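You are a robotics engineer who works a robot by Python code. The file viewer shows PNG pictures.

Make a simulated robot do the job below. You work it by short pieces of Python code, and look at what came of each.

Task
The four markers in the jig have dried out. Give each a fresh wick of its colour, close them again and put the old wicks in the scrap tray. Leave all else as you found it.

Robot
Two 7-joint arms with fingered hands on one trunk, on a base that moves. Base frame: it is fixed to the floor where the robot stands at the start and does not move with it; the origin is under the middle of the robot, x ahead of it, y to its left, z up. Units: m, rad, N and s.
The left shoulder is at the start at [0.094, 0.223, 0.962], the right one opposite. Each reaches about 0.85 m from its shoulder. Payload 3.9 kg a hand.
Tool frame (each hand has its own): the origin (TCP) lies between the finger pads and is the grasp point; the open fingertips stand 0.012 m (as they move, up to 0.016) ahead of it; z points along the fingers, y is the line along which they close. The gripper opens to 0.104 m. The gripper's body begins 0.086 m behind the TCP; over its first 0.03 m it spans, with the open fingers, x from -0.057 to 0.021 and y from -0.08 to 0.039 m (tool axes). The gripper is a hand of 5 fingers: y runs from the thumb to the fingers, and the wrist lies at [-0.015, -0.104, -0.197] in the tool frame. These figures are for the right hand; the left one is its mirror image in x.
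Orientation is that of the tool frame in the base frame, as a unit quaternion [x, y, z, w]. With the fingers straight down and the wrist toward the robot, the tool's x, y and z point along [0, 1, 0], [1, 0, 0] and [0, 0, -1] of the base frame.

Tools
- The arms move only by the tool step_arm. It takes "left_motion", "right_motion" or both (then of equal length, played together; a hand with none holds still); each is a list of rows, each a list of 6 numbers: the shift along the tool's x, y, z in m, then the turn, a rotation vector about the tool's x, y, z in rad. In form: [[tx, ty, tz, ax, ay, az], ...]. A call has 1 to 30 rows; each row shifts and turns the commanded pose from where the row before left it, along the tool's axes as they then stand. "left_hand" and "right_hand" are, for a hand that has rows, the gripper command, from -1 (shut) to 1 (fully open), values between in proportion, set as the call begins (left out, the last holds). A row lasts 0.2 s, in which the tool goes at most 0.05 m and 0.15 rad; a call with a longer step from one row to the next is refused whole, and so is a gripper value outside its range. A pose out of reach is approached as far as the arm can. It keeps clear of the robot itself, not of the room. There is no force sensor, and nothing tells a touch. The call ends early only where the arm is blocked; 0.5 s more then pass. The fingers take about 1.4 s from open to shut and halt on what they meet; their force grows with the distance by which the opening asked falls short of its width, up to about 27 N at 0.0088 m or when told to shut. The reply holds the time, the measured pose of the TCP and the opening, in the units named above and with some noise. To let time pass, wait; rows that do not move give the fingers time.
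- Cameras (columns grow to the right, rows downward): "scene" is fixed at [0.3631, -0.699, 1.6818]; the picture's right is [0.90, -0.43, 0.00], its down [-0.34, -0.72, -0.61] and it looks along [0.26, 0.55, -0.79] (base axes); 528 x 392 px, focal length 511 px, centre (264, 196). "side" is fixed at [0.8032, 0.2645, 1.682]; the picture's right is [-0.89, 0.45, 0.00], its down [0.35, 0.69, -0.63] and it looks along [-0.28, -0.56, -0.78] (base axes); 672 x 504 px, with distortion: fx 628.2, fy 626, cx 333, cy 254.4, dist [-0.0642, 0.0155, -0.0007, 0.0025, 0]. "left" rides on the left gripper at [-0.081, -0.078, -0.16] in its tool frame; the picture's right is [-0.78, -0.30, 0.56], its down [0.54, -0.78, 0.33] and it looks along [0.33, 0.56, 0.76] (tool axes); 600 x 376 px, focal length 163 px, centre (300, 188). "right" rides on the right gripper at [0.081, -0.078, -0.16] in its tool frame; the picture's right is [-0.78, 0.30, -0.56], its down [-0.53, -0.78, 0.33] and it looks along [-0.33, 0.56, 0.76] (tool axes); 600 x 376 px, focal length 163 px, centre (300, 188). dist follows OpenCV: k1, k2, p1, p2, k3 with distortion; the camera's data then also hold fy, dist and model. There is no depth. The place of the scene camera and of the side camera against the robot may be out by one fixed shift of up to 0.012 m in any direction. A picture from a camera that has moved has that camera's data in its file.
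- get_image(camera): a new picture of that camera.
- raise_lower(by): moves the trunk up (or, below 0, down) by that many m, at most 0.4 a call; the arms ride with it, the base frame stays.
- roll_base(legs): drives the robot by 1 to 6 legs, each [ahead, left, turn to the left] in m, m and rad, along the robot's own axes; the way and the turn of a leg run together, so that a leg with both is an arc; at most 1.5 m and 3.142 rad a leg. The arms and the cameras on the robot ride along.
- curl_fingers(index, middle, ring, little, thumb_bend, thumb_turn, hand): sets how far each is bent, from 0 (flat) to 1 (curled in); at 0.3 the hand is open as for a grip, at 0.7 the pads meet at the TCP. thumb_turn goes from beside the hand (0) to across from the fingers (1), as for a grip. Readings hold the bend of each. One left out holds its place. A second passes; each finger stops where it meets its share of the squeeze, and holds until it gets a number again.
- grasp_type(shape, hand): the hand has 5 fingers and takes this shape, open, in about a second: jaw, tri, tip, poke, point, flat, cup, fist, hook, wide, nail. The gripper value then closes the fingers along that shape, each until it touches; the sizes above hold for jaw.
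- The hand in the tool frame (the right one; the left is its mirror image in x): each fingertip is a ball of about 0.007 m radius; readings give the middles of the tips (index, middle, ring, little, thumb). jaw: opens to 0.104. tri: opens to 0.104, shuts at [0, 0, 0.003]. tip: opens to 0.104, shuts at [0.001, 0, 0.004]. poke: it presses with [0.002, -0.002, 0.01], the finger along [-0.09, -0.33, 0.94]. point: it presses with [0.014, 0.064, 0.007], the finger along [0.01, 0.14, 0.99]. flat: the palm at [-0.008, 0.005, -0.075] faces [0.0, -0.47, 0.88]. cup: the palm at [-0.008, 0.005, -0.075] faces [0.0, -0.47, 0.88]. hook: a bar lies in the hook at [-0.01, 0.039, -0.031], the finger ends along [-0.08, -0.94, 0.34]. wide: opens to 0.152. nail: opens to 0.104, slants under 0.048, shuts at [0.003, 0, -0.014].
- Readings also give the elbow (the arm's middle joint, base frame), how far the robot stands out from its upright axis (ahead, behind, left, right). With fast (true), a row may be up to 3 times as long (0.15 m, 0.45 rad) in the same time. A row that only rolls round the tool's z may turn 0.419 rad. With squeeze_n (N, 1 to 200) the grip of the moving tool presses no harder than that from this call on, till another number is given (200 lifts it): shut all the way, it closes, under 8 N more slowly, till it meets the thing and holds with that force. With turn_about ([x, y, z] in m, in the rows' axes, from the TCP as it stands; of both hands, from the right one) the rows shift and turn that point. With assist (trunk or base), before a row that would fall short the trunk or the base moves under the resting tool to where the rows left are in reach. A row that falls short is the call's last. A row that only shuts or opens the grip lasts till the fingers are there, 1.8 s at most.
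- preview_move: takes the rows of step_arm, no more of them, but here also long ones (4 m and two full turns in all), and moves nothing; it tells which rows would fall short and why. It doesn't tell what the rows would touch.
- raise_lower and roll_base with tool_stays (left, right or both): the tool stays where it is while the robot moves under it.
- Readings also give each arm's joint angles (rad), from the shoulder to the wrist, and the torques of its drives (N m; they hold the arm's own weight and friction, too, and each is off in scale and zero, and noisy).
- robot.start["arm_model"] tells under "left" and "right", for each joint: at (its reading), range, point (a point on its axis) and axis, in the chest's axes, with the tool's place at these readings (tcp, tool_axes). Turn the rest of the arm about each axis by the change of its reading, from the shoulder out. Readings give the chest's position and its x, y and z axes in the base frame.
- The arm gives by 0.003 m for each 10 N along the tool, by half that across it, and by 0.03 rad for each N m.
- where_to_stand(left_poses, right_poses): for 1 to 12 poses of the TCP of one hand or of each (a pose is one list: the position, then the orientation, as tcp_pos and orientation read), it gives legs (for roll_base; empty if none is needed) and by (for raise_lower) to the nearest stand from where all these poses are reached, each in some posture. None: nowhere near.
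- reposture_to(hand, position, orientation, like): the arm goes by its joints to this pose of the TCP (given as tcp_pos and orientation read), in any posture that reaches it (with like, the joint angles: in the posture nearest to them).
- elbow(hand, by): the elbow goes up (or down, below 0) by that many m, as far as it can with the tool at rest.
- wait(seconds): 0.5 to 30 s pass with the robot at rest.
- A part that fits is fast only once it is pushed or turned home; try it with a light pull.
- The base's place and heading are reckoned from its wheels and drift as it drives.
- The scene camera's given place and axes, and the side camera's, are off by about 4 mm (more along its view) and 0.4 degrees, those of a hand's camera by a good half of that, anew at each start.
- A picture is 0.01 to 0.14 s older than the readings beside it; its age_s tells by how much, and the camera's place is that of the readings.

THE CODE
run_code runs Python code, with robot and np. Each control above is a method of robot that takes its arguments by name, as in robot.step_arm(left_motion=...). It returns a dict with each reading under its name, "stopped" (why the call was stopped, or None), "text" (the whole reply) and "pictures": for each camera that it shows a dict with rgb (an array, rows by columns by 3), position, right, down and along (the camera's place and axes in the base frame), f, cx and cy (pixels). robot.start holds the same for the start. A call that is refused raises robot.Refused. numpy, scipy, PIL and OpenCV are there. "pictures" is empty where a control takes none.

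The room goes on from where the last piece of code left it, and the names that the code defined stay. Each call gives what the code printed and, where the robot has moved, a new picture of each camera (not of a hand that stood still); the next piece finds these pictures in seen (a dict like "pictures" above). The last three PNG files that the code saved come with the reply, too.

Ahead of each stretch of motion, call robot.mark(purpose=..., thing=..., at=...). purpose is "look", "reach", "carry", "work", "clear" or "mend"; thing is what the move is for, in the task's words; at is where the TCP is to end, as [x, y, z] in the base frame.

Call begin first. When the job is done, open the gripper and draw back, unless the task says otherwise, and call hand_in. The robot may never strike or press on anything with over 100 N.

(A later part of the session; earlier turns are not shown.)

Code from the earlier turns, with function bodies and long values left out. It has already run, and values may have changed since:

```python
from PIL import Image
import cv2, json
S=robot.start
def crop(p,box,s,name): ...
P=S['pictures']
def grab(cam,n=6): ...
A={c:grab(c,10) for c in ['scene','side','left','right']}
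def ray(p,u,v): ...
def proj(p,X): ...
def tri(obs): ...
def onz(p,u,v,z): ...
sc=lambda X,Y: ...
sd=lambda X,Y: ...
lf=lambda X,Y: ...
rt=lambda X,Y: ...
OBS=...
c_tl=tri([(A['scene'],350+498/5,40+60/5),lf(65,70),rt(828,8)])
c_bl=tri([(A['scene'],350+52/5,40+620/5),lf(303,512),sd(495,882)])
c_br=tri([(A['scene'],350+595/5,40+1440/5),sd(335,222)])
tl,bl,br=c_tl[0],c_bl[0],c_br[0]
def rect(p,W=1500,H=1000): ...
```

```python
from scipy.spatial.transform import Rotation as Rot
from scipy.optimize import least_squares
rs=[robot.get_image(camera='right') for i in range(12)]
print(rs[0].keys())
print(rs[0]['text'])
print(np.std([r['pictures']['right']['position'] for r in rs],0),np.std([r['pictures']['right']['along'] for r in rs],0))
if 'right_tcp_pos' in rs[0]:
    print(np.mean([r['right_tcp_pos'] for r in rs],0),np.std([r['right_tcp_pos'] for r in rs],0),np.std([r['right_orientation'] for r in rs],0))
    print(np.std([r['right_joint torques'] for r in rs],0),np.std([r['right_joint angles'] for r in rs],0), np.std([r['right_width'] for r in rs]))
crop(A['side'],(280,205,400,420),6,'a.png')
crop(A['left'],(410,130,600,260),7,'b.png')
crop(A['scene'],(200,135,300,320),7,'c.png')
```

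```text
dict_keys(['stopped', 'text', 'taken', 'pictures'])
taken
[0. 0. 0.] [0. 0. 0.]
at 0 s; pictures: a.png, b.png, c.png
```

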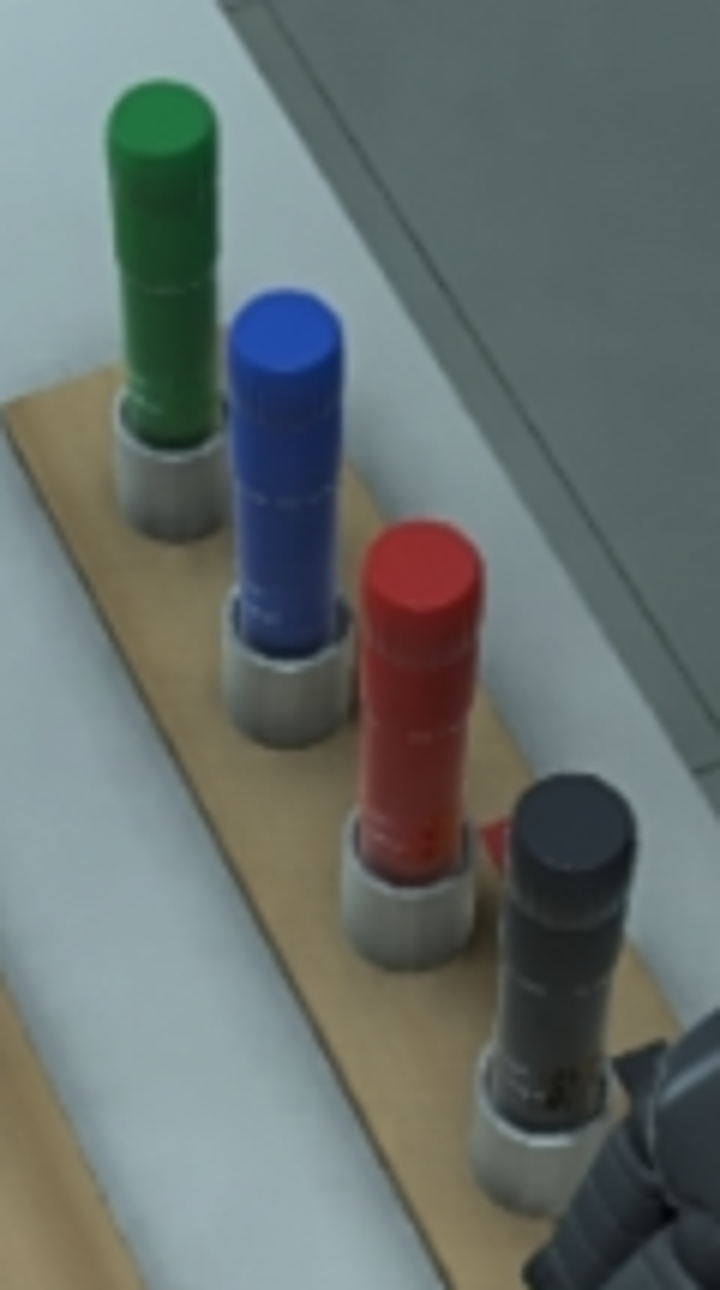

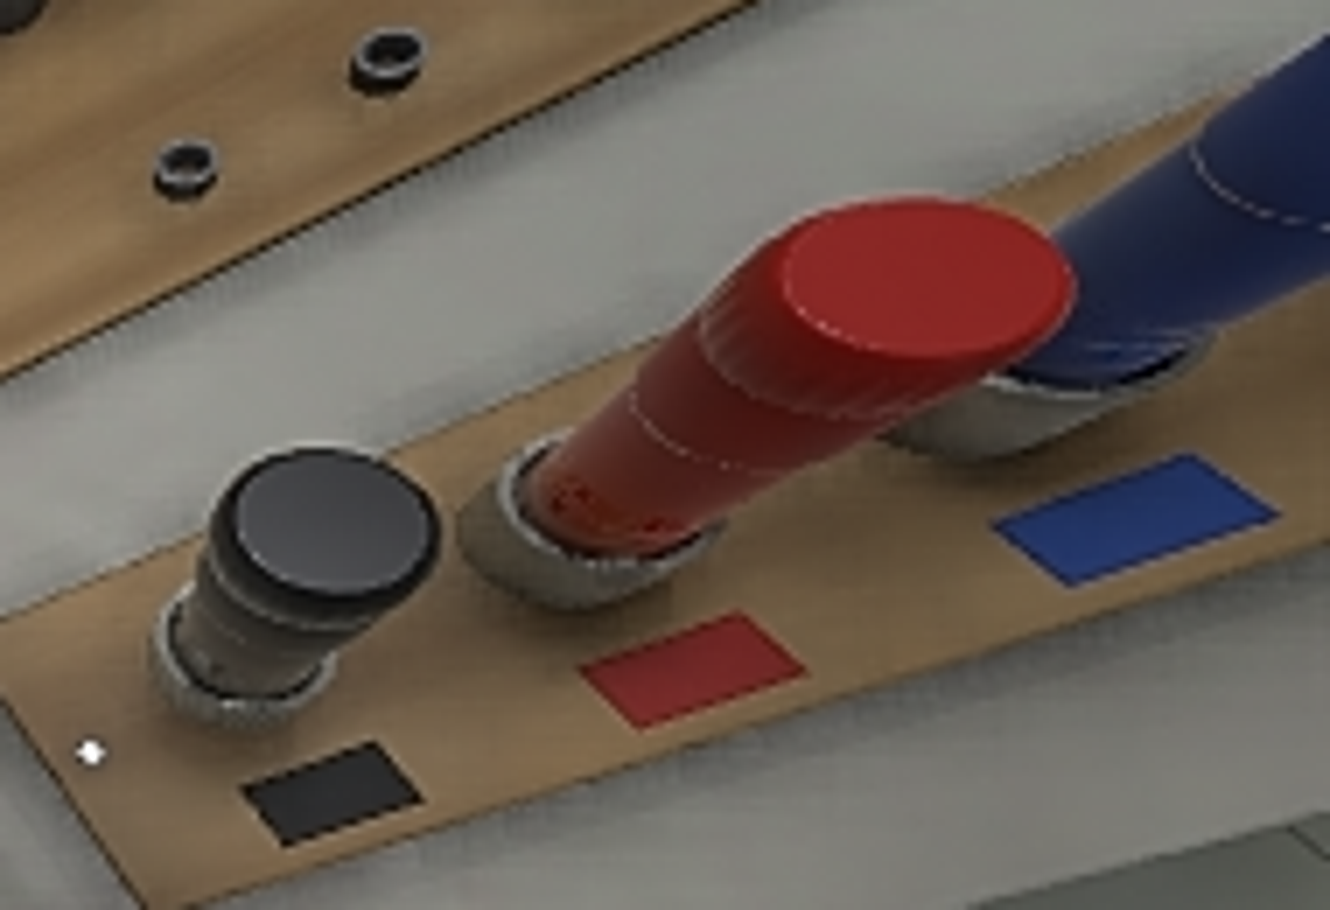

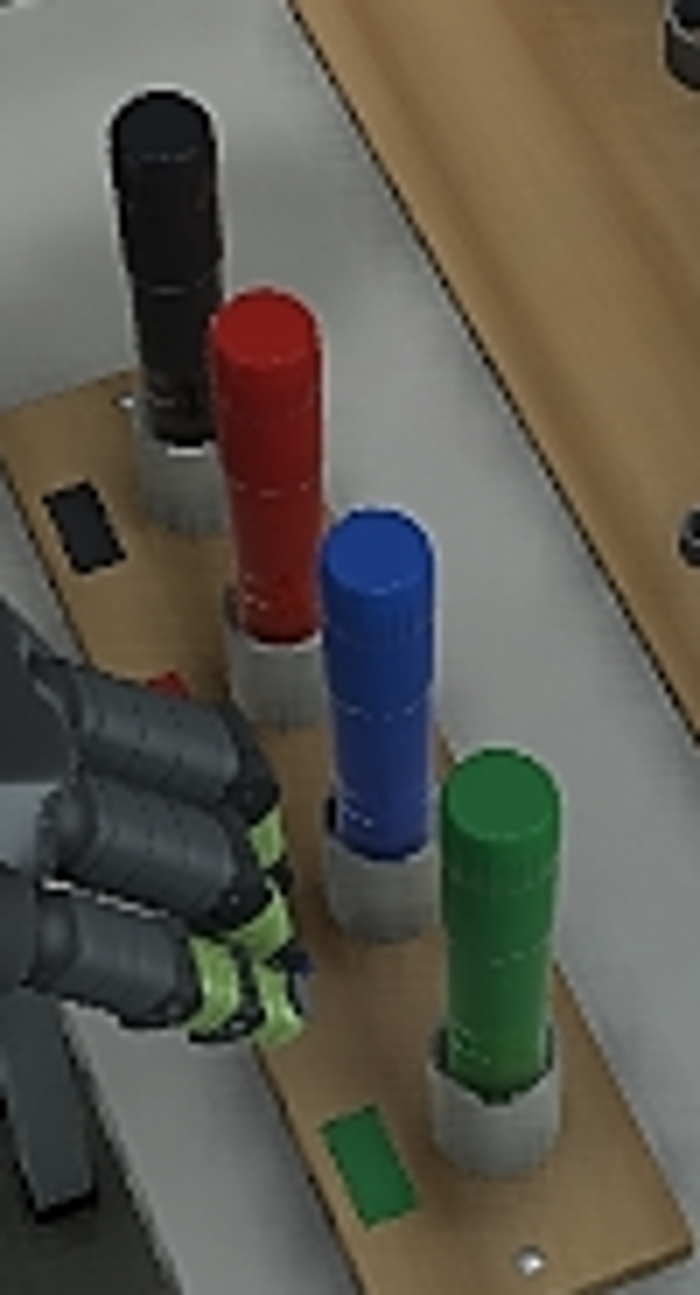

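```python
def corr(p,e):
    q=dict(p); R=np.stack([p['right'],p['down'],p['along']],1).astype(float)
    u,_,vt=np.linalg.svd(R);R=u@vt
    q['position']=np.array(p['position'])+R@e[:3]
    R=R@Rot.from_rotvec(e[3:6]).as_matrix()
    q['right'],q['down'],q['along']=R.T; return q
cams=['scene','side','left','right']
name={id(A[c]):c for c in cams}
lf7=lambda X,Y:(A['left'],410+X/7,130+Y/7)
sc7=lambda X,Y:(A['scene'],200+X/7,135+Y/7)
sd6=lambda X,Y:(A['side'],280+X/6,205+Y/6)
OBS['capK']=[sc7(163,124),sd6(573,820),lf7(329,521),rt(203,416)]
OBS['capR']=[sc7(266,327),sd6(422,565),lf7(927,277),rt(396,556)]
OBS['capB']=[sc7(378,551),sd6(286,332),rt(564,677)]
OBS['capG']=[sc7(500,795),sd6(162,119),rt(712,784)]
OBS['tK']=[sc7(84,527),lf7(333,793),rt(188,703)]
OBS['tR']=[lf7(693,670),rt(338,796)]
OBS['tB']=[lf7(1135,519),rt(472,878)]
OBS['tG']=[sc7(369,1165),rt(591,951)]
OBS['jc2']=[sc(90,476),lf(567,1043),rt(52,656)]
OBS['jc3']=[sc(385,1150),rt(655,1018)]
OBS['bc3']=[sc(305,171),lf(195,877),rt(42,331)]
keys=list(OBS)
X0=np.array([tri(OBS[k])[0] for k in keys])
def unpack(x):
    E={c:x[6*i:6*i+6] for i,c in enumerate(cams)}; sh=x[24:27]
    C={c:corr(A[c],E[c]) for c in cams}
    for c in ['scene','side']: C[c]['position']=C[c]['position']+sh
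    return E,sh,C,x[27:].reshape(-1,3)
groups=[['capK','capR','capB','capG'],['wB','wK','wG','wR'],['s0','s1','s2','s3'],['L0','L1','L2','L3'],['scr1','scr2'],['scr3','scr4'],['tK','tR','tB','tG'],['bc1','bc2','bc3'],['jc1','jc2','jc3']]
def res(x):
    E,sh,C,X=unpack(x); r=[]
    for k,Xi in zip(keys,X):
        for p,u,v in OBS[k]: r+=list((proj(C[name[id(p)]],Xi)-[u,v])/0.3)
    for c in cams:
        s=np.array([.003,.003,.005,.005,.005,.005])*(1 if c in('scene','side') else .6)
        r+=list(E[c]/s)
    r+=list(sh/.006)
    for g in groups:
        z=np.array([X[keys.index(k),2] for k in g]); r+=list((z-z.mean())/.0003)
    return np.array(r)
sol=least_squares(res,np.r_[np.zeros(27),X0.ravel()],loss='soft_l1',x_scale=.001)
E,sh,C,X=unpack(sol.x)
cov=np.linalg.inv(sol.jac.T@sol.jac); sdv=np.sqrt(np.diag(cov))
print(E,sh)
for i,k in enumerate(keys):
    print(k,X[i],sdv[27+3*i:30+3*i],[tuple(np.round(proj(C[name[id(p)]],X[i])-[u,v],1).tolist()) for p,u,v in OBS[k]])
PT=dict(zip(keys,X))
```

```text
{'scene': array([-0.0015,  0.0011,  0.0029,  0.    , -0.001 , -0.0033]), 'side': array([ 0.0001,  0.0002, -0.004 , -0.0058,  0.    , -0.0001]), 'left': array([ 0.001 , -0.0002,  0.0016, -0.0055, -0.001 ,  0.0023]), 'right': array([ 0.0005, -0.0006, -0.0029, -0.0017,  0.0036, -0.0014])} [-0.0056  0.0067 -0.0026]
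capK [ 0.5594 -0.0779  0.9689] [0.0022 0.0017 0.003 ] [(-0.2, 0.1), (-0.1, 0.7), (0.2, -0.0), (0.0, -0.3)]
capR [ 0.5564 -0.1536  0.969 ] [0.0022 0.0016 0.003 ] [(-0.4, 0.3), (0.2, -0.1), (-0.1, -0.1), (0.2, -0.0)]
capB [ 0.5541 -0.2287  0.9689] [0.0022 0.0016 0.003 ] [(-0.1, -0.0), (-0.0, -0.0), (0.1, -0.1)]
capG [ 0.5514 -0.3039  0.9689] [0.0023 0.0018 0.003 ] [(0.1, 0.2), (0.1, -0.1), (-0.2, -0.2)]
wB [ 0.7797 -0.1637  0.915 ] [0.0031 0.0018 0.0034] [(-0.0, -0.0), (-0.2, -0.1), (-0.0, 0.3), (-0.1, 0.3)]
wK [ 0.7781 -0.2186  0.915 ] [0.0031 0.0018 0.0034] [(-0.0, 0.1), (-0.2, -0.1), (0.0, 0.3), (-0.1, -0.2)]
wG [ 0.776  -0.2738  0.9149] [0.0031 0.0019 0.0034] [(0.1, -0.1), (0.1, 0.0), (0.1, -0.0), (-0.1, -0.2)]
wR [ 0.7741 -0.3292  0.9149] [0.0031 0.002  0.0034] [(-0.2, 0.1), (-0.1, -0.3), (-0.0, 0.1), (0.1, -0.3)]
s0 [ 0.6899 -0.1607  0.8131] [0.0028 0.0018 0.0039] [(0.2, 0.0), (0.1, -0.0), (-0.0, 0.2), (0.2, -0.2)]
s1 [ 0.6881 -0.2159  0.813 ] [0.0028 0.0018 0.0039] [(0.0, -0.1), (-0.0, 0.1), (0.1, 0.1)]
s2 [ 0.6862 -0.2709  0.813 ] [0.0028 0.0019 0.0039] [(0.1, -0.1), (0.0, 0.2), (0.3, -0.0), (-0.1, -0.2)]
s3 [ 0.6845 -0.3259  0.8131] [0.0028 0.002  0.0039] [(0.1, 0.0), (0.1, 0.1), (0.0, -0.0)]
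L0 [0.7872 0.0713 0.8252] [0.0034 0.0025 0.0039] [(-0.2, 0.1), (-0.7, -0.0), (0.2, 0.1)]
L1 [0.7852 0.0162 0.8252] [0.0034 0.0023 0.0039] [(-0.1, 0.3), (-0.8, 0.1), (0.2, 0.0)]
L2 [ 0.7838 -0.038   0.8251] [0.0033 0.002  0.0039] [(0.0, 0.2), (0.1, -0.1), (-0.9, -0.2), (0.0, -0.2)]
L3 [ 0.7818 -0.0936  0.8251] [0.0032 0.0019 0.0039] [(-0.0, 0.3), (0.1, -0.0), (-0.6, -0.2), (0.1, -0.1)]
scr1 [ 0.7295 -0.3464  0.8015] [0.0031 0.0021 0.0041] [(0.2, -0.0), (0.0, 0.1), (0.1, 0.1)]
scr2 [0.7437 0.0916 0.8014] [0.0032 0.0027 0.0041] [(-0.1, -0.3), (0.3, -0.4), (-0.1, 0.0)]
scr3 [ 0.5533 -0.0371  0.805 ] [0.0024 0.002  0.0041] [(0.0, -0.4), (0.1, 0.0), (0.0, 0.1)]
scr4 [ 0.5426 -0.345   0.8051] [0.0024 0.0021 0.0041] [(0.1, 0.1), (-0.6, -0.0)]
bc1 [ 0.6546 -0.3552  0.8005] [0.0028 0.0021 0.0041] [(-0.3, -0.3), (-0.6, -0.2), (0.1, 0.1)]
bc2 [ 0.803  -0.3604  0.8007] [0.0034 0.0022 0.0041] [(0.1, 0.1), (0.1, 0.2)]
jc1 [ 0.5835 -0.3584  0.8033] [0.0025 0.002  0.004 ] [(0.0, -0.1), (-0.0, 0.1), (0.1, 0.6)]
tK [ 0.5233 -0.0775  0.8074] [0.0023 0.0018 0.0039] [(-0.2, -0.2), (-0.1, -0.1), (0.1, 0.5)]
tR [ 0.5208 -0.1526  0.8074] [0.0023 0.0017 0.0039] [(-0.0, -0.1), (-0.1, 0.1)]
tB [ 0.5183 -0.228   0.8074] [0.0023 0.0018 0.0039] [(0.0, -0.1), (-0.2, 0.1)]
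tG [ 0.5157 -0.3031  0.8073] [0.0023 0.0019 0.0039] [(0.0, -0.1), (0.0, 0.2)]
jc2 [ 0.5117 -0.0251  0.8032] [0.0023 0.002  0.004 ] [(0.0, -0.1), (0.0, -0.0), (-0.0, 0.1)]
jc3 [ 0.5005 -0.3553  0.8032] [0.0023 0.002  0.004 ] [(0.0, -0.1), (0.0, 0.2)]
bc3 [0.6692 0.1046 0.8007] [0.0029 0.0027 0.0041] [(0.3, -0.0), (-0.0, 0.2), (-0.0, 0.1)]
at 0 s; pictures: none, as the robot has not moved
```

```python
from PIL import ImageDraw
def axisview(p,xy,z0,z1,half=0.025,s=5000,gain=1.4,ticks=True):
    # picture resampled on the vertical plane through the axis, facing the camera
    d=np.array([xy[0],xy[1],0])-np.array([*p['position'][:2],0]); d/=np.linalg.norm(d)
    r=np.array([d[1],-d[0],0])
    W=int(2*half*s);H=int((z1-z0)*s)
    a,b=np.meshgrid((np.arange(W)+.5)/s-half,z1-(np.arange(H)+.5)/s)
    X=np.array([xy[0],xy[1],0])+a[...,None]*r+b[...,None]*np.array([0,0,1.])
    uv=proj(p,X.reshape(-1,3)).reshape(H,W,2).astype(np.float32)-.5
    im=Image.fromarray(np.clip(cv2.remap(p['rgb'],uv[...,0],uv[...,1],cv2.INTER_CUBIC)*gain,0,255).astype(np.uint8))
    if ticks:
        dr=ImageDraw.Draw(im)
        for z in np.arange(np.ceil(z0*100),z1*100)/100:
            y=(z1-z)*s; dr.line([0,y,12,y],fill='yellow'); dr.text((14,y-5),'%.2f'%z,fill='yellow')
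        for k in np.arange(-.02,.0201,.005):
            x=(k+half)*s
            for y in (0,H-14): dr.line([x,y,x,y+(14 if abs(k)<1e-6 else 7)],fill='yellow')
    return im
def hcat(ims,name):
    W=sum(i.width for i in ims);H=max(i.height for i in ims);o=Image.new('RGB',(W,H));x=0
    for i in ims:o.paste(i,(x,0));x+=i.width
    o.save(name)
def topview(p,xy,z,half=0.025,s=6000,gain=1.4,circ=()):
    W=int(2*half*s)
    a,b=np.meshgrid((np.arange(W)+.5)/s-half,(np.arange(W)+.5)/s-half)
    X=np.stack([xy[0]-b,xy[1]-a,np.full_like(a,z)],-1)
    uv=proj(p,X.reshape(-1,3)).reshape(W,W,2).astype(np.float32)-.5
    im=Image.fromarray(np.clip(cv2.remap(p['rgb'],uv[...,0],uv[...,1],cv2.INTER_CUBIC)*gain,0,255).astype(np.uint8))
    dr=ImageDraw.Draw(im);c=W/2
    dr.line([c-5,c,c+5,c],fill='yellow');dr.line([c,c-5,c,c+5],fill='yellow')
    for r in circ:
        for t in np.linspace(0,2*np.pi,24,endpoint=False):
            x,y=c+r*s*np.cos(t),c+r*s*np.sin(t);dr.ellipse([x-1,y-1,x+1,y+1],fill='yellow')
    return im
hcat([axisview(C['side'],PT['capG'],.78,1.0),axisview(C['scene'],PT['capG'],.78,1.0),axisview(C['right'],PT['capR'],.78,1.0),axisview(C['left'],PT['wR'],.78,1.0),axisview(C['scene'],PT['wR'],.78,1.0),axisview(C['left'],PT['wG'],.78,1.0)],'a.png')
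hcat([topview(C['side'],PT['L3'],PT['L3'][2],circ=[.0135,.016]),topview(C['scene'],PT['L3'],PT['L3'][2],circ=[.0135,.016]),topview(C['side'],PT['s0'],PT['s0'][2],circ=[.005,.007]),topview(C['left'],PT['s3'],PT['s0'][2],circ=[.005,.007]),topview(C['left'],PT['capK'],PT['capK'][2],circ=[.0125])],'b.png')
```

```text
at 0 s; pictures: a.png, b.png
```

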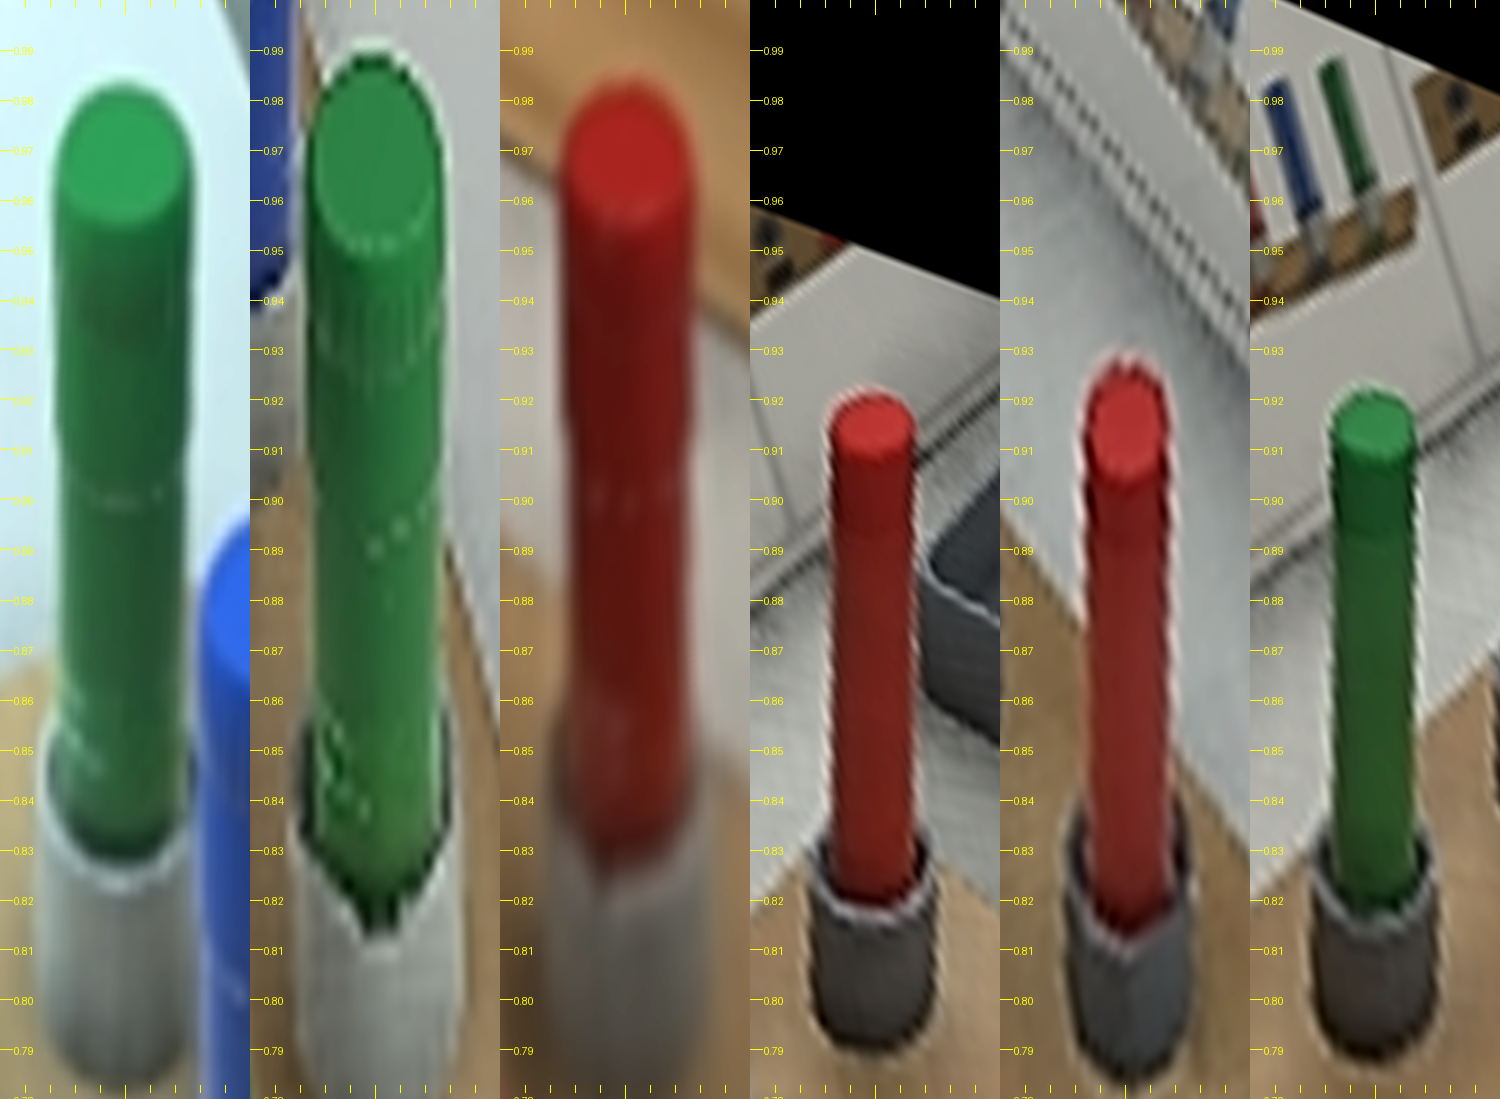

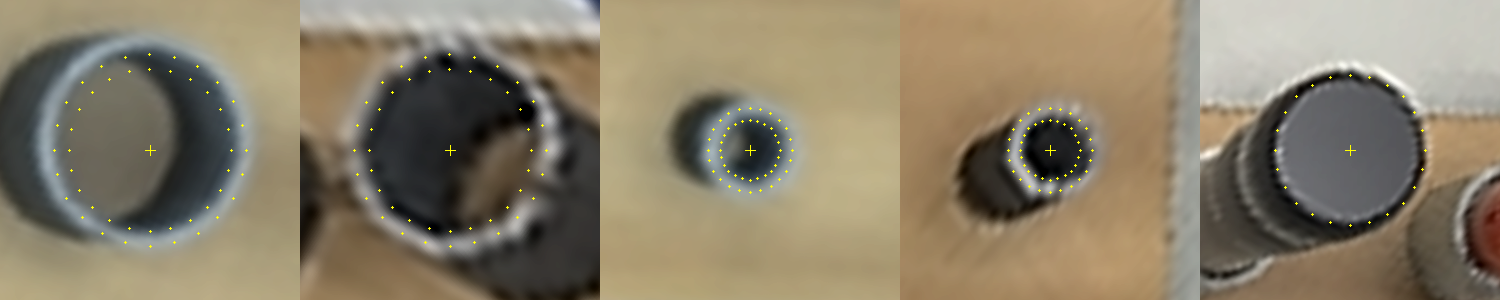

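```python
sd_=lambda X,Y:(C['side'],X/3,190+Y/3)
crop(A['scene'],(330,265,470,380),7,'a.png')
AM=S['arm_model']
def fk(hand,q,chest):
    m=AM[hand]; R=np.eye(3); t=np.zeros(3); pts=[]
    for i in range(7):
        p=np.array(m['point'][i]); a=np.array(m['axis'][i]); a=a/np.linalg.norm(a)
        pts.append(R@p+t)
        Ri=Rot.from_rotvec(a*(q[i]-m['at'][i])).as_matrix()
        t=t+R@(p-Ri@p); R=R@Ri
    cp,cR=chest
    T=np.array(m['tool_axes']).T
    return cp+cR@(R@np.array(m['tcp'])+t), cR@R@T, np.array([cp+cR@p for p in pts])
ch0=(np.array(S['chest position']),np.array(S['chest axes']).T)
for h in ['left','right']:
    print(fk(h,S[h+'_joint angles'],ch0))
RD=np.array([[0,1,0],[1,0,0],[0,0,-1.]]).T
def ori(yaw=0,tx=0,ty=0):
    return Rot.from_euler('z',yaw,degrees=True).as_matrix()@RD@Rot.from_euler('xy',[tx,ty],degrees=True).as_matrix()
def pose(p,R): return list(map(float,p))+Rot.from_matrix(R).as_quat().tolist()
for yl in (0,-20,-40):
  L=[pose([.556,y,z],ori(yl)) for y in(-.078,-.304) for z in (.92,1.04)]+[pose([.785,y,z],ori(yl)) for y in(-.094,.071) for z in (.84,.95)]
  Rr=[pose([.556,y,z],ori(0)) for y in(-.078,-.304) for z in (.90,1.04)]+[pose([.777,y,z],ori(0)) for y in(-.164,-.33) for z in (.90,1.03)]
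  print(yl,robot.where_to_stand(left_poses=L,right_poses=Rr)['text'])
  print(' L',robot.where_to_stand(left_poses=L)['text'])
print(' R',robot.where_to_stand(right_poses=Rr)['text'])
```

```text
(array([0.599 , 0.0743, 1.0684]), array([[-0.003 ,  1.    , -0.0001],
       [ 1.    ,  0.003 , -0.0008],
       [-0.0008, -0.0001, -1.    ]]), array([[0.0949, 0.1552, 0.9617],
       [0.0948, 0.2247, 0.9617],
       [0.1881, 0.2464, 0.9839],
       [0.4059, 0.2822, 1.0494],
       [0.4468, 0.2257, 1.1194],
       [0.4946, 0.0892, 1.2657],
       [0.5276, 0.0893, 1.2217]]))
(array([ 0.3913, -0.3801,  1.1374]), array([[-0.0001,  1.    ,  0.0036],
       [ 1.    ,  0.0002, -0.0003],
       [-0.0002,  0.0036, -1.    ]]), array([[ 0.0949, -0.1519,  0.9616],
       [ 0.0948, -0.2214,  0.9616],
       [ 0.1157, -0.3123,  0.9925],
       [ 0.1721, -0.5171,  1.0814],
       [ 0.212 , -0.4901,  1.1677],
       [ 0.2862, -0.3952,  1.3343],
       [ 0.3195, -0.3951,  1.2904]]))
0 legs: [[0.15, -0.15, 0.0]]
by: 0.0
 L legs: [[0.15, -0.15, 0.0]]
by: 0.0
-20 legs: [[0.15, -0.15, 0.0]]
by: 0.0
 L legs: [[0.15, -0.15, 0.0]]
by: 0.0
-40 legs: [[0.225, 0.0, 0.0], [0.0, 0.0, -0.262]]
by: 0.1
 L legs: [[0.15, -0.15, 0.0]]
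by: 0.0
 R legs: [[0.15, 0.0, 0.0]]
by: 0.0
at 0 s; pictures: scene, side, a.png
```

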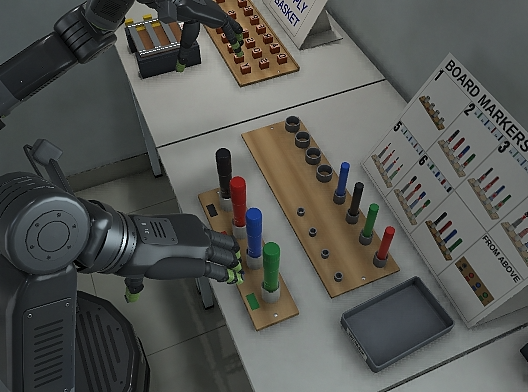

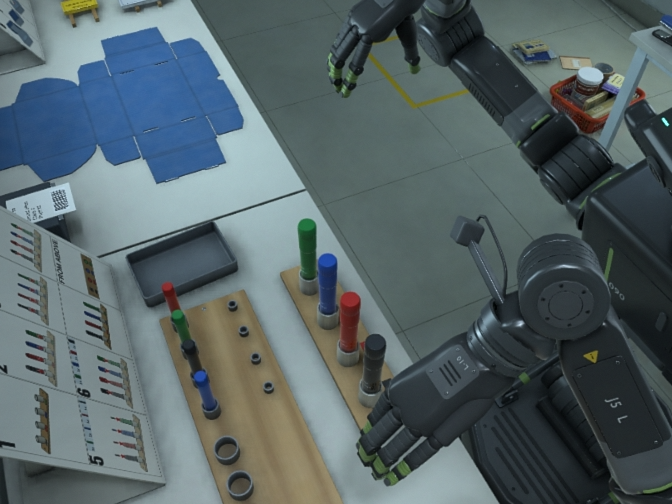

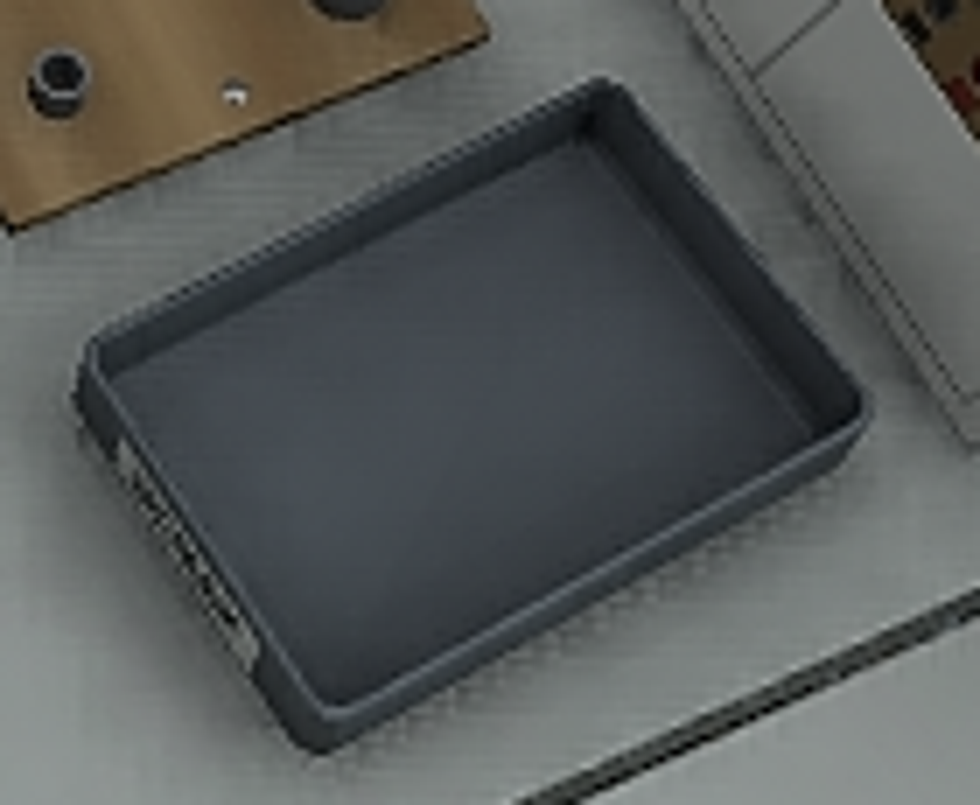

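```python
tr=lambda X,Y:(C['scene'],330+X/7,265+Y/7)
for n,o in {'t_farL':[tr(603,76),sd_(437,327)],'t_nearL':[tr(83,345),sd_(712,215)],'t_nearR':[tr(325,717),sd_(640,94)],'t_farR':[tr(875,407),sd_(378,197)]}.items():
    PT[n],r=tri(o); print(n,PT[n],r)
print('table edge',onz(C['side'],307,190,.797),onz(C['side'],470,485,.797),onz(C['scene'],158,147,.797),onz(C['scene'],255,392,.797))
print('base front',[onz(C['right'],u,v,z) for u,v in[(138,283),(120,255),(133,320)] for z in (0.05,.25)])
print('base front L',[onz(C['left'],u,v,z) for u,v in[(445,320),(480,316)] for z in (0.05,.25)])
print('leg',onz(C['scene'],210,308,0),onz(C['right'],133,198,0))
def ik(hand,p,R,chest,q0):
    rg=np.array(AM[hand]['range']); mid=rg.mean(1); hw=(rg[:,1]-rg[:,0])/2
    def f(q):
        P,Rm,pts=fk(hand,q,chest)
        return np.r_[(P-p)*100,Rot.from_matrix(Rm@R.T).as_rotvec()*20,0.15*((q-mid)/hw)**3]
    s=least_squares(f,np.clip(q0,rg[:,0]+.01,rg[:,1]-.01),bounds=(rg[:,0],rg[:,1]))
    P,Rm,pts=fk(hand,s.x,chest)
    return s.x,np.linalg.norm(P-p),np.min(np.minimum(s.x-rg[:,0],rg[:,1]-s.x)),pts
def chest(dx,dy,dz,pitch=.302):
    return (ch0[0]+[dx,dy,dz],Rot.from_euler('y',pitch).as_matrix())
Lp=[[.556,y,z] for y in(-.078,-.304) for z in (.92,1.04)]+[[.785,y,z] for y in(-.094,.071) for z in (.845,.95)]
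Rp=[[.556,y,z] for y in(-.078,-.304) for z in (.90,1.04)]+[[.777,y,z] for y in(-.164,-.33) for z in (.90,1.03)]
for st in [(.15,-.15,0),(.15,-.18,.1),(.15,-.18,.15),(.2,-.18,.15)]:
    print(st)
    for h,PP,yaw in(('left',Lp,0),('left',Lp,-25),('right',Rp,0),('right',Rp,20)):
        o=[ik(h,np.array(p),ori(yaw),chest(*st),np.array(S[h+'_joint angles'])) for p in PP]
        print(' ',h,yaw,[(round(a[1]*1000),round(a[2],2)) for a in o])
```

```text
t_farL [ 0.8117 -0.3928  0.8245] [array([ 0.3, -0. ]), array([0.3, 0. ])]
t_nearL [ 0.6462 -0.3999  0.8227] [array([-0.3,  0. ]), array([-0.3, -0. ])]
t_nearR [ 0.6509 -0.507   0.8232] [array([ 0., -0.]), array([0., 0.])]
t_farR [ 0.8177 -0.4993  0.8249] [array([-0.3,  0. ]), array([-0.3, -0.1])]
table edge [ 0.453  -0.5257  0.797 ] [0.4963 0.1007 0.797 ] [0.4779 0.1519 0.797 ] [ 0.4532 -0.4505  0.797 ]
base front [array([ 0.1582, -0.2002,  0.05  ]), array([ 0.1831, -0.2164,  0.25  ]), array([ 0.2421, -0.0543,  0.05  ]), array([ 0.2536, -0.0939,  0.25  ]), array([ 0.0226, -0.282 ,  0.05  ]), array([ 0.0693, -0.285 ,  0.25  ])]
base front L [array([0.2558, 0.0538, 0.05  ]), array([0.3014, 0.0429, 0.25  ]), array([ 0.2421, -0.0796,  0.05  ]), array([ 0.29  , -0.0677,  0.25  ])]
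leg [0.516  0.0976 0.    ] [0.5138 0.106  0.    ]
(0.15, -0.15, 0)
  left 0 [(0, np.float64(0.21)), (0, np.float64(0.25)), (0, np.float64(0.26)), (0, np.float64(0.26)), (0, np.float64(0.6)), (0, np.float64(0.52)), (0, np.float64(0.65)), (0, np.float64(0.53))]
  left -25 [(0, np.float64(0.19)), (0, np.float64(0.39)), (0, np.float64(0.39)), (0, np.float64(0.38)), (0, np.float64(0.75)), (0, np.float64(0.64)), (0, np.float64(0.77)), (0, np.float64(0.62))]
  right 0 [(0, np.float64(0.45)), (0, np.float64(0.3)), (0, np.float64(0.06)), (0, np.float64(0.22)), (0, np.float64(0.63)), (0, np.float64(0.49)), (0, np.float64(0.64)), (0, np.float64(0.48))]
  right 20 [(0, np.float64(0.43)), (0, np.float64(0.4)), (0, np.float64(0.08)), (0, np.float64(0.32)), (0, np.float64(0.7)), (0, np.float64(0.51)), (0, np.float64(0.4)), (0, np.float64(0.27))]
(0.15, -0.18, 0.1)
  left 0 [(0, np.float64(0.02)), (0, np.float64(0.2)), (0, np.float64(0.29)), (0, np.float64(0.35)), (0, np.float64(0.67)), (0, np.float64(0.61)), (0, np.float64(0.78)), (0, np.float64(0.66))]
  left -25 [(0, np.float64(0.02)), (0, np.float64(0.2)), (0, np.float64(0.45)), (0, np.float64(0.48)), (0, np.float64(0.84)), (0, np.float64(0.75)), (0, np.float64(0.88)), (0, np.float64(0.77))]
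  right 0 [(0, np.float64(0.35)), (0, np.float64(0.42)), (4, np.float64(0.0)), (0, np.float64(0.17)), (0, np.float64(0.64)), (0, np.float64(0.6)), (0, np.float64(0.75)), (0, np.float64(0.6))]
  right 20 [(0, np.float64(0.42)), (0, np.float64(0.53)), (4, np.float64(0.0)), (0, np.float64(0.17)), (0, np.float64(0.73)), (0, np.float64(0.69)), (0, np.float64(0.56)), (0, np.float64(0.44))]
(0.15, -0.18, 0.15)
  left 0 [(0, np.float64(0.0)), (0, np.float64(0.11)), (0, np.float64(0.27)), (0, np.float64(0.33)), (0, np.float64(0.7)), (0, np.float64(0.64)), (0, np.float64(0.8)), (0, np.float64(0.72))]
  left -25 [(1, np.float64(0.0)), (0, np.float64(0.1)), (0, np.float64(0.43)), (0, np.float64(0.47)), (0, np.float64(0.89)), (0, np.float64(0.8)), (0, np.float64(0.9)), (0, np.float64(0.84))]
  right 0 [(0, np.float64(0.32)), (0, np.float64(0.41)), (6, np.float64(0.0)), (0, np.float64(0.07)), (0, np.float64(0.63)), (0, np.float64(0.63)), (0, np.float64(0.72)), (0, np.float64(0.66))]
  right 20 [(0, np.float64(0.42)), (0, np.float64(0.5)), (5, np.float64(0.0)), (0, np.float64(0.08)), (0, np.float64(0.73)), (0, np.float64(0.72)), (0, np.float64(0.61)), (0, np.float64(0.49))]
(0.2, -0.18, 0.15)
  left 0 [(20, np.float64(0.0)), (3, np.float64(0.0)), (0, np.float64(0.2)), (0, np.float64(0.29)), (0, np.float64(0.63)), (0, np.float64(0.59)), (0, np.float64(0.59)), (0, np.float64(0.57))]
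  left -25 [(23, np.float64(0.0)), (5, np.float64(0.0)), (0, np.float64(0.36)), (0, np.float64(0.43)), (0, np.float64(0.68)), (0, np.float64(0.66)), (0, np.float64(0.68)), (0, np.float64(0.67))]
  right 0 [(0, np.float64(0.24)), (0, np.float64(0.36)), (27, np.float64(0.0)), (8, np.float64(0.0)), (0, np.float64(0.67)), (0, np.float64(0.6)), (0, np.float64(0.54)), (0, np.float64(0.6))]
  right 20 [(0, np.float64(0.31)), (0, np.float64(0.4)), (28, np.float64(0.0)), (9, np.float64(0.0)), (0, np.float64(0.75)), (0, np.float64(0.74)), (0, np.float64(0.57)), (0, np.float64(0.61))]
at 0 s; pictures: none, as the robot has not moved
```

```python
for st in [(.06,-.18,0),(.08,-.18,0),(.10,-.18,0),(.08,-.18,.07),(.10,-.18,.07),(.08,-.18,.14),(.10,-.18,.14)]:
    print(st)
    for h,PP,yaw in(('left',Lp,0),('left',Lp,-20),('right',Rp,0),('right',Rp,20)):
        o=[ik(h,np.array(p),ori(yaw),chest(*st),np.array(S[h+'_joint angles'])) for p in PP]
        print(' ',h,yaw,[float(round(a[2],2)) if a[1]<.001 else -1 for a in o],'elbow',o[0][3][3],o[2][3][3])
```

```text
(0.06, -0.18, 0)
  left 0 [0.43, 0.32, 0.37, 0.33, 0.69, 0.59, 0.73, 0.61] elbow [0.3953 0.2328 1.0819] [0.4404 0.0139 1.1201]
  left -20 [0.43, 0.42, 0.47, 0.42, 0.77, 0.67, 0.79, 0.64] elbow [0.3907 0.2572 1.0448] [0.4555 0.0479 1.0931]
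  right 0 [0.44, 0.38, 0.37, 0.33, 0.46, 0.26, 0.65, 0.43] elbow [ 0.4414 -0.3948  1.122 ] [ 0.3824 -0.6126  1.0685]
  right 20 [0.55, 0.48, 0.38, 0.43, 0.4, 0.11, 0.2, 0.02] elbow [ 0.4529 -0.4307  1.0964] [ 0.3724 -0.6362  1.0349]
(0.08, -0.18, 0)
  left 0 [0.36, 0.3, 0.37, 0.34, 0.67, 0.58, 0.72, 0.59] elbow [0.4104 0.2358 1.0868] [0.4562 0.0139 1.1276]
  left -20 [0.36, 0.4, 0.47, 0.44, 0.77, 0.65, 0.78, 0.64] elbow [0.4055 0.2614 1.0484] [0.4722 0.0483 1.1002]
  right 0 [0.44, 0.36, 0.3, 0.31, 0.51, 0.36, 0.71, 0.51] elbow [ 0.4576 -0.3944  1.1286] [ 0.3976 -0.6161  1.0717]
  right 20 [0.55, 0.46, 0.31, 0.41, 0.48, 0.25, 0.27, 0.1] elbow [ 0.4703 -0.4307  1.102 ] [ 0.387  -0.6407  1.0361]
(0.1, -0.18, 0)
  left 0 [0.3, 0.28, 0.36, 0.33, 0.65, 0.56, 0.7, 0.58] elbow [0.4258 0.238  1.0919] [0.4716 0.013  1.1349]
  left -20 [0.3, 0.39, 0.47, 0.44, 0.76, 0.65, 0.78, 0.63] elbow [0.4207 0.2649 1.0522] [0.4888 0.0477 1.1074]
  right 0 [0.44, 0.34, 0.24, 0.29, 0.55, 0.43, 0.7, 0.53] elbow [ 0.4736 -0.3929  1.1351] [ 0.4132 -0.6188  1.0753]
  right 20 [0.55, 0.44, 0.25, 0.39, 0.56, 0.34, 0.33, 0.17] elbow [ 0.4875 -0.4297  1.108 ] [ 0.4019 -0.6446  1.0377]
(0.08, -0.18, 0.07)
  left 0 [0.27, 0.38, 0.36, 0.37, 0.72, 0.64, 0.8, 0.68] elbow [0.4239 0.2388 1.121 ] [0.4755 0.0104 1.1585]
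  left -20 [0.27, 0.46, 0.47, 0.46, 0.84, 0.73, 0.88, 0.73] elbow [0.4105 0.268  1.0798] [0.4882 0.0477 1.1291]
  right 0 [0.42, 0.44, 0.22, 0.39, 0.53, 0.46, 0.8, 0.63] elbow [ 0.4757 -0.3879  1.1627] [ 0.4089 -0.6188  1.1076]
  right 20 [0.54, 0.55, 0.23, 0.44, 0.57, 0.39, 0.33, 0.2] elbow [ 0.4849 -0.4275  1.1366] [ 0.3892 -0.6467  1.0727]
(0.1, -0.18, 0.07)
  left 0 [0.2, 0.36, 0.35, 0.37, 0.7, 0.62, 0.79, 0.66] elbow [0.4407 0.2398 1.1274] [0.4916 0.0074 1.1665]
  left -20 [0.2, 0.4, 0.46, 0.47, 0.83, 0.72, 0.87, 0.73] elbow [0.4266 0.271  1.0844] [0.5056 0.0453 1.1371]
  right 0 [0.41, 0.42, 0.15, 0.37, 0.57, 0.51, 0.79, 0.62] elbow [ 0.4924 -0.3844  1.1696] [ 0.4258 -0.6206  1.1118]
  right 20 [0.53, 0.54, 0.16, 0.38, 0.65, 0.47, 0.4, 0.27] elbow [ 0.503  -0.4247  1.1428] [ 0.4047 -0.6503  1.074 ]
(0.08, -0.18, 0.14)
  left 0 [0.22, 0.33, 0.34, 0.37, 0.78, 0.7, 0.88, 0.76] elbow [0.4363 0.2386 1.1434] [0.4922 0.0057 1.1757]
  left -20 [0.22, 0.33, 0.46, 0.47, 0.82, 0.81, 0.97, 0.83] elbow [0.4131 0.2704 1.1017] [0.5002 0.0454 1.145 ]
  right 0 [0.39, 0.44, 0.19, 0.3, 0.54, 0.51, 0.83, 0.73] elbow [ 0.4911 -0.3797  1.1872] [ 0.4194 -0.6179  1.1352]
  right 20 [0.52, 0.55, 0.2, 0.31, 0.62, 0.5, 0.39, 0.28] elbow [ 0.4968 -0.4218  1.1626] [ 0.3913 -0.6482  1.1028]
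(0.1, -0.18, 0.14)
  left 0 [0.16, 0.27, 0.33, 0.36, 0.75, 0.68, 0.87, 0.75] elbow [0.4554 0.2383 1.1502] [0.5096 0.001  1.1836]
  left -20 [0.15, 0.27, 0.45, 0.47, 0.87, 0.79, 0.96, 0.83] elbow [0.4306 0.273  1.1059] [0.519  0.0416 1.153 ]
  right 0 [0.38, 0.44, 0.12, 0.24, 0.57, 0.55, 0.8, 0.71] elbow [ 0.5089 -0.3745  1.1936] [ 0.438  -0.6189  1.1387]
  right 20 [0.51, 0.55, 0.13, 0.25, 0.66, 0.57, 0.46, 0.34] elbow [ 0.516  -0.4176  1.1683] [ 0.4073 -0.6516  1.1022]
at 0 s; pictures: none, as the robot has not moved
```

```python
robot.mark(purpose="reach",thing="cap of the black marker",at=[0.559,-0.078,0.957])
r=robot.roll_base(legs=[[0.08,-0.16,0.0]])
print(r['text'])
r1=r
r=robot.grasp_type(shape='tri',hand='left')
print(r['text'])
```

```text
t: 2.2
left_tcp_pos: [0.6793, -0.0878, 1.0679]
left_orientation: [0.706, 0.709, 0.0, -0.001]
left_width: 0.1034
left_shape: jaw
left_bend: [0.3, 0.3, 0.3, 0.3, 0.3, 0.97]
left_fingertips: [[-0.0059, 0.0584, 0.0028], [0.0108, 0.0594, 0.0044], [0.0282, 0.0597, -0.0001], [0.0423, 0.0568, -0.0191], [-0.0003, -0.0588, 0.0017]]
left_joint angles: [2.107, 0.222, -0.855, 1.333, 0.979, -2.016, 0.827]
left_joint torques: [11.19, -0.67, 5.06, 0.2, -0.69, 0.7, 0.11]
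left_elbow: [0.485, 0.1209, 1.0515]
right_tcp_pos: [0.4738, -0.5425, 1.1364]
right_orientation: [0.706, 0.708, 0.0, 0.0]
right_width: 0.1036
right_shape: jaw
right_bend: [0.3, 0.3, 0.3, 0.3, 0.3, 0.97]
right_fingertips: [[0.006, 0.058, 0.0025], [-0.0109, 0.0592, 0.0045], [-0.0275, 0.0583, -0.0002], [-0.0428, 0.0568, -0.019], [-0.0005, -0.0595, 0.0021]]
right_joint angles: [2.847, 1.182, -1.414, 1.667, -1.389, 2.014, -2.604]
right_joint torques: [7.22, -11.8, 3.33, -0.5, -0.67, -0.73, -0.05]
right_elbow: [0.2502, -0.6784, 1.0835]
trunk travel left (down, up): [-0.1, 0.291]
robot x, y, heading: [0.0819, -0.1612, 0.006]
stands out: [0.676, 0.446, 0.358, 0.587]
chest position: [0.1392, -0.1619, 0.9726]
chest axes: [[0.9547, 0.0031, -0.2976], [-0.0029, 1.0, 0.0012], [0.2976, -0.0003, 0.9547]]
t: 3.1
left_tcp_pos: [0.6812, -0.0893, 1.0661]
left_orientation: [0.706, 0.709, -0.001, -0.002]
left_width: 0.1019
left_shape: tri
left_bend: [0.31, 0.3, 0.92, 0.92, 0.3, 0.97]
left_fingertips: [[-0.0077, 0.0585, 0.0031], [0.0095, 0.0591, 0.004], [0.0251, -0.0082, -0.0494], [0.036, -0.009, -0.0553], [-0.0003, -0.0588, 0.0017]]
left_joint angles: [2.107, 0.22, -0.855, 1.333, 0.977, -2.014, 0.827]
left_joint torques: [10.89, -0.11, 5.6, -0.01, -0.58, 0.59, 0.09]
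left_elbow: [0.485, 0.1209, 1.0515]
right_tcp_pos: [0.4737, -0.543, 1.135]
right_orientation: [0.706, 0.708, 0.001, -0.001]
right_width: 0.1036
right_shape: jaw
right_bend: [0.3, 0.3, 0.3, 0.3, 0.3, 0.97]
right_fingertips: [[0.006, 0.058, 0.0025], [-0.0109, 0.0592, 0.0045], [-0.0275, 0.0583, -0.0002], [-0.0428, 0.0568, -0.019], [-0.0005, -0.0595, 0.0021]]
right_joint angles: [2.847, 1.182, -1.414, 1.667, -1.389, 2.014, -2.606]
right_joint torques: [7.36, -12.52, 3.48, -0.68, -0.53, -0.68, 0.0]
right_elbow: [0.2525, -0.678, 1.0831]
trunk travel left (down, up): [-0.1, 0.291]
robot x, y, heading: [0.0819, -0.1612, 0.006]
stands out: [0.676, 0.446, 0.357, 0.587]
chest position: [0.1393, -0.1622, 0.9725]
chest axes: [[0.9546, 0.0033, -0.2978], [-0.0029, 1.0, 0.0016], [0.2978, -0.0007, 0.9546]]
at 3 s; pictures: scene, right, left, side
```

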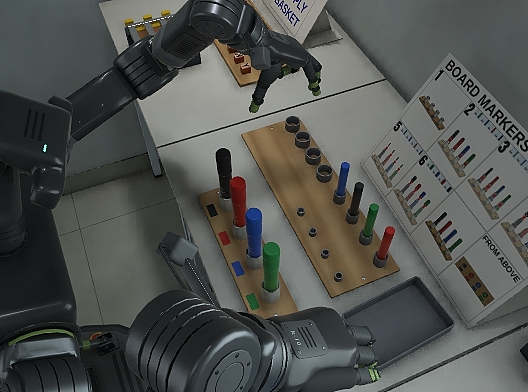

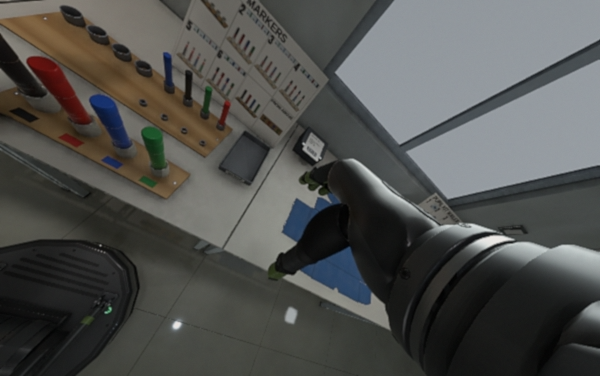

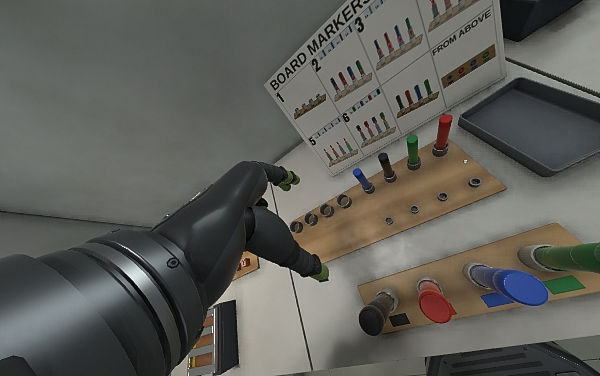

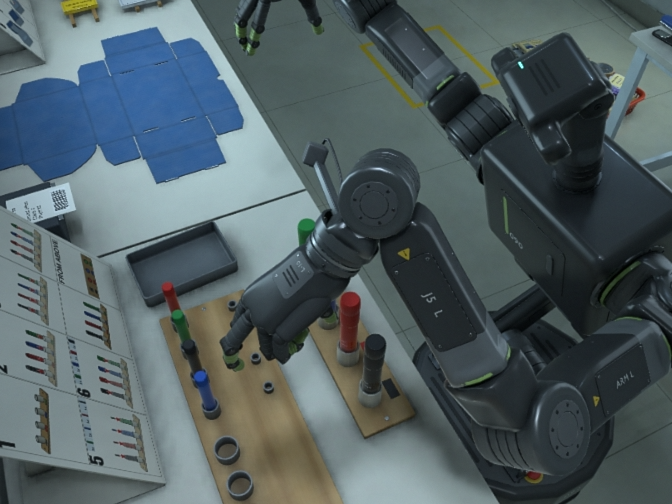

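```python
from scipy.ndimage import map_coordinates, gaussian_filter1d
from scipy.sparse import lil_matrix
LAST=r
def tool(r,h): return np.array(r[h+'_tcp_pos']),Rot.from_quat(r[h+'_orientation']).as_matrix()
B={c:grab(c,8) for c in cams}
for rr,PP in((S,A),(r,B)):
    for h in('left','right'):
        P_,R_=tool(rr,h); print(h,R_.T@(PP[h]['position']-P_),R_.T@PP[h]['along'],R_.T@PP[h]['right'])
def projf(p,X):
    X=np.asarray(X,float)-p['position']
    z=X@p['along']; x=X@p['right']/z; y=X@p['down']/z
    if 'dist' in p:
        k1,k2,p1,p2,k3=p['dist']; r2=x*x+y*y; f=1+k1*r2+k2*r2*r2+k3*r2**3
        x,y=x*f+2*p1*x*y+p2*(r2+2*x*x),y*f+p1*(r2+2*y*y)+2*p2*x*y
    return np.stack([p['cx']+p['f']*x,p['cy']+p.get('fy',p['f'])*y],-1)
def edges(img,uv,n,half=2.0):
    t=np.stack([-n[:,1],n[:,0]],1); s=np.arange(-half-2,half+2.01,.125)
    prof=0
    for k in(-.7,0,.7):
        q=uv[:,None,:]+s[None,:,None]*n[:,None,:]+k*t[:,None,:]-.5
        prof=prof+np.stack([map_coordinates(img[...,c].astype(float),[q[...,1],q[...,0]],order=1,mode='nearest') for c in range(3)],-1)/3
    g=np.linalg.norm(gaussian_filter1d(prof,4,axis=1,order=1),axis=2)*8
    w=g*np.exp(-.5*(s/(half*1.0))**2)*(np.abs(s)<=half)
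    i=w.argmax(1); off=np.zeros(len(uv)); st=np.zeros(len(uv))
    for j in range(len(uv)):
        k=i[j]
        while 0<k<len(s)-1 and max(g[j,k-1],g[j,k+1])>g[j,k]: k+=1 if g[j,k+1]>g[j,k-1] else -1
        if k in(0,len(s)-1) or abs(s[k])>half: continue
        a,b,c=g[j,k-1:k+2]; off[j]=s[k]+.125*.5*(a-c)/(a-2*b+c-1e-9); st[j]=b
    return off,st
def sil(cam,P0,P1,r0,r1,n):
    # silhouette points of a cone frustum, with tangents and outward directions
    P0=np.array(P0,float);P1=np.array(P1,float);a=(P1-P0)/np.linalg.norm(P1-P0)
    t=np.linspace(0,1,n)[:,None];Pm=P0+t*(P1-P0);rr=r0+t*(r1-r0)
    v=cam['position']-P0;v=v-a*(v@a);D=np.linalg.norm(v);v/=D;u=np.cross(a,v)
    sl=(r1-r0)/np.linalg.norm(P1-P0)
    c=np.clip((r0+sl*((cam['position']-P0)@a))/D,-.99,.99);s_=np.sqrt(1-c*c)
    X=np.r_[Pm+rr*(c*v+s_*u),Pm+rr*(c*v-s_*u)]
    return X,np.tile(a,(2*n,1))
def circ(Pc,rad,n=20,a=(0,0,1),th=None):
    a=np.array(a,float);u=np.cross(a,[0,1,0]);u/=np.linalg.norm(u);v=np.cross(a,u)
    th=np.linspace(0,2*np.pi,n,endpoint=False) if th is None else th
    c,s_=np.cos(th)[:,None],np.sin(th)[:,None]
    return np.array(Pc)+rad*(c*u+s_*v),-s_*u+c*v
def seg(P0,P1,n):
    P0=np.array(P0);P1=np.array(P1);t=np.linspace(.12,.88,n)[:,None];return P0+t*(P1-P0),np.tile((P1-P0)/np.linalg.norm(P1-P0),(n,1))
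def occl(cam,X,cyls,eps=.0012):
    o=cam['position'];d=X-o;bad=np.zeros(len(X),bool)
    for x,y,z0,z1,rad in cyls:
        oc=o[:2]-[x,y];a=(d[:,:2]**2).sum(1);b=d[:,:2]@oc;c=oc@oc-rad**2
        disc=b*b-a*c;ok=disc>0;sq=np.sqrt(np.maximum(disc,0));t0=(-b-sq)/a;t1=(-b+sq)/a
        ta=(z1-o[2])/d[:,2];tb=(z0-o[2])/d[:,2];lo=np.maximum(t0,np.minimum(ta,tb));hi=np.minimum(t1,np.maximum(ta,tb))
        bad|=ok&(lo<hi)&(lo<1-eps*4/np.linalg.norm(d,axis=1))&(hi>0)
    return bad
for k in['tK','tR']:
    hcat([topview(C['left'],PT[k],PT[k][2],half=.02)],'a.png')
hcat([topview(C['left'],PT['tR'],PT['tR'][2],half=.02),topview(C['left'],PT['tK'],PT['tK'][2],half=.02)],'a.png')
CB={c:corr(B[c],E[c]) for c in cams}
for c in('scene','side'): CB[c]['position']=CB[c]['position']+sh
def overlay(cam,X,box,s,name=None,col='yellow'):
    im=Image.fromarray(cam['rgb']).crop(box);im=im.resize((im.width*s,im.height*s),Image.BICUBIC);dr=ImageDraw.Draw(im)
    for u,v in (projf(cam,X)-box[:2])*s: dr.ellipse([u-1.5,v-1.5,u+1.5,v+1.5],fill=col)
    if name: im.save(name)
    return im
XX=np.array([PT[k] for k in PT])
overlay(CB['left'],XX,(280,100,600,350),5,'b.png');overlay(CB['right'],XX,(0,0,280,210),5,'c.png')
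```

```text
left [-0.0798 -0.0773 -0.1607] [0.3352 0.5561 0.7605] [-0.7757 -0.2953  0.5577]
right [ 0.0805 -0.0785 -0.1608] [-0.3338  0.5569  0.7606] [-0.7773  0.2938 -0.5563]
left [-0.0791 -0.0777 -0.1601] [0.3353 0.5565 0.7602] [-0.7769 -0.2932  0.5572]
right [ 0.0803 -0.0772 -0.1598] [-0.3361  0.5544  0.7614] [-0.7753  0.2962 -0.558 ]
at 3 s; pictures: a.png, b.png, c.png
```

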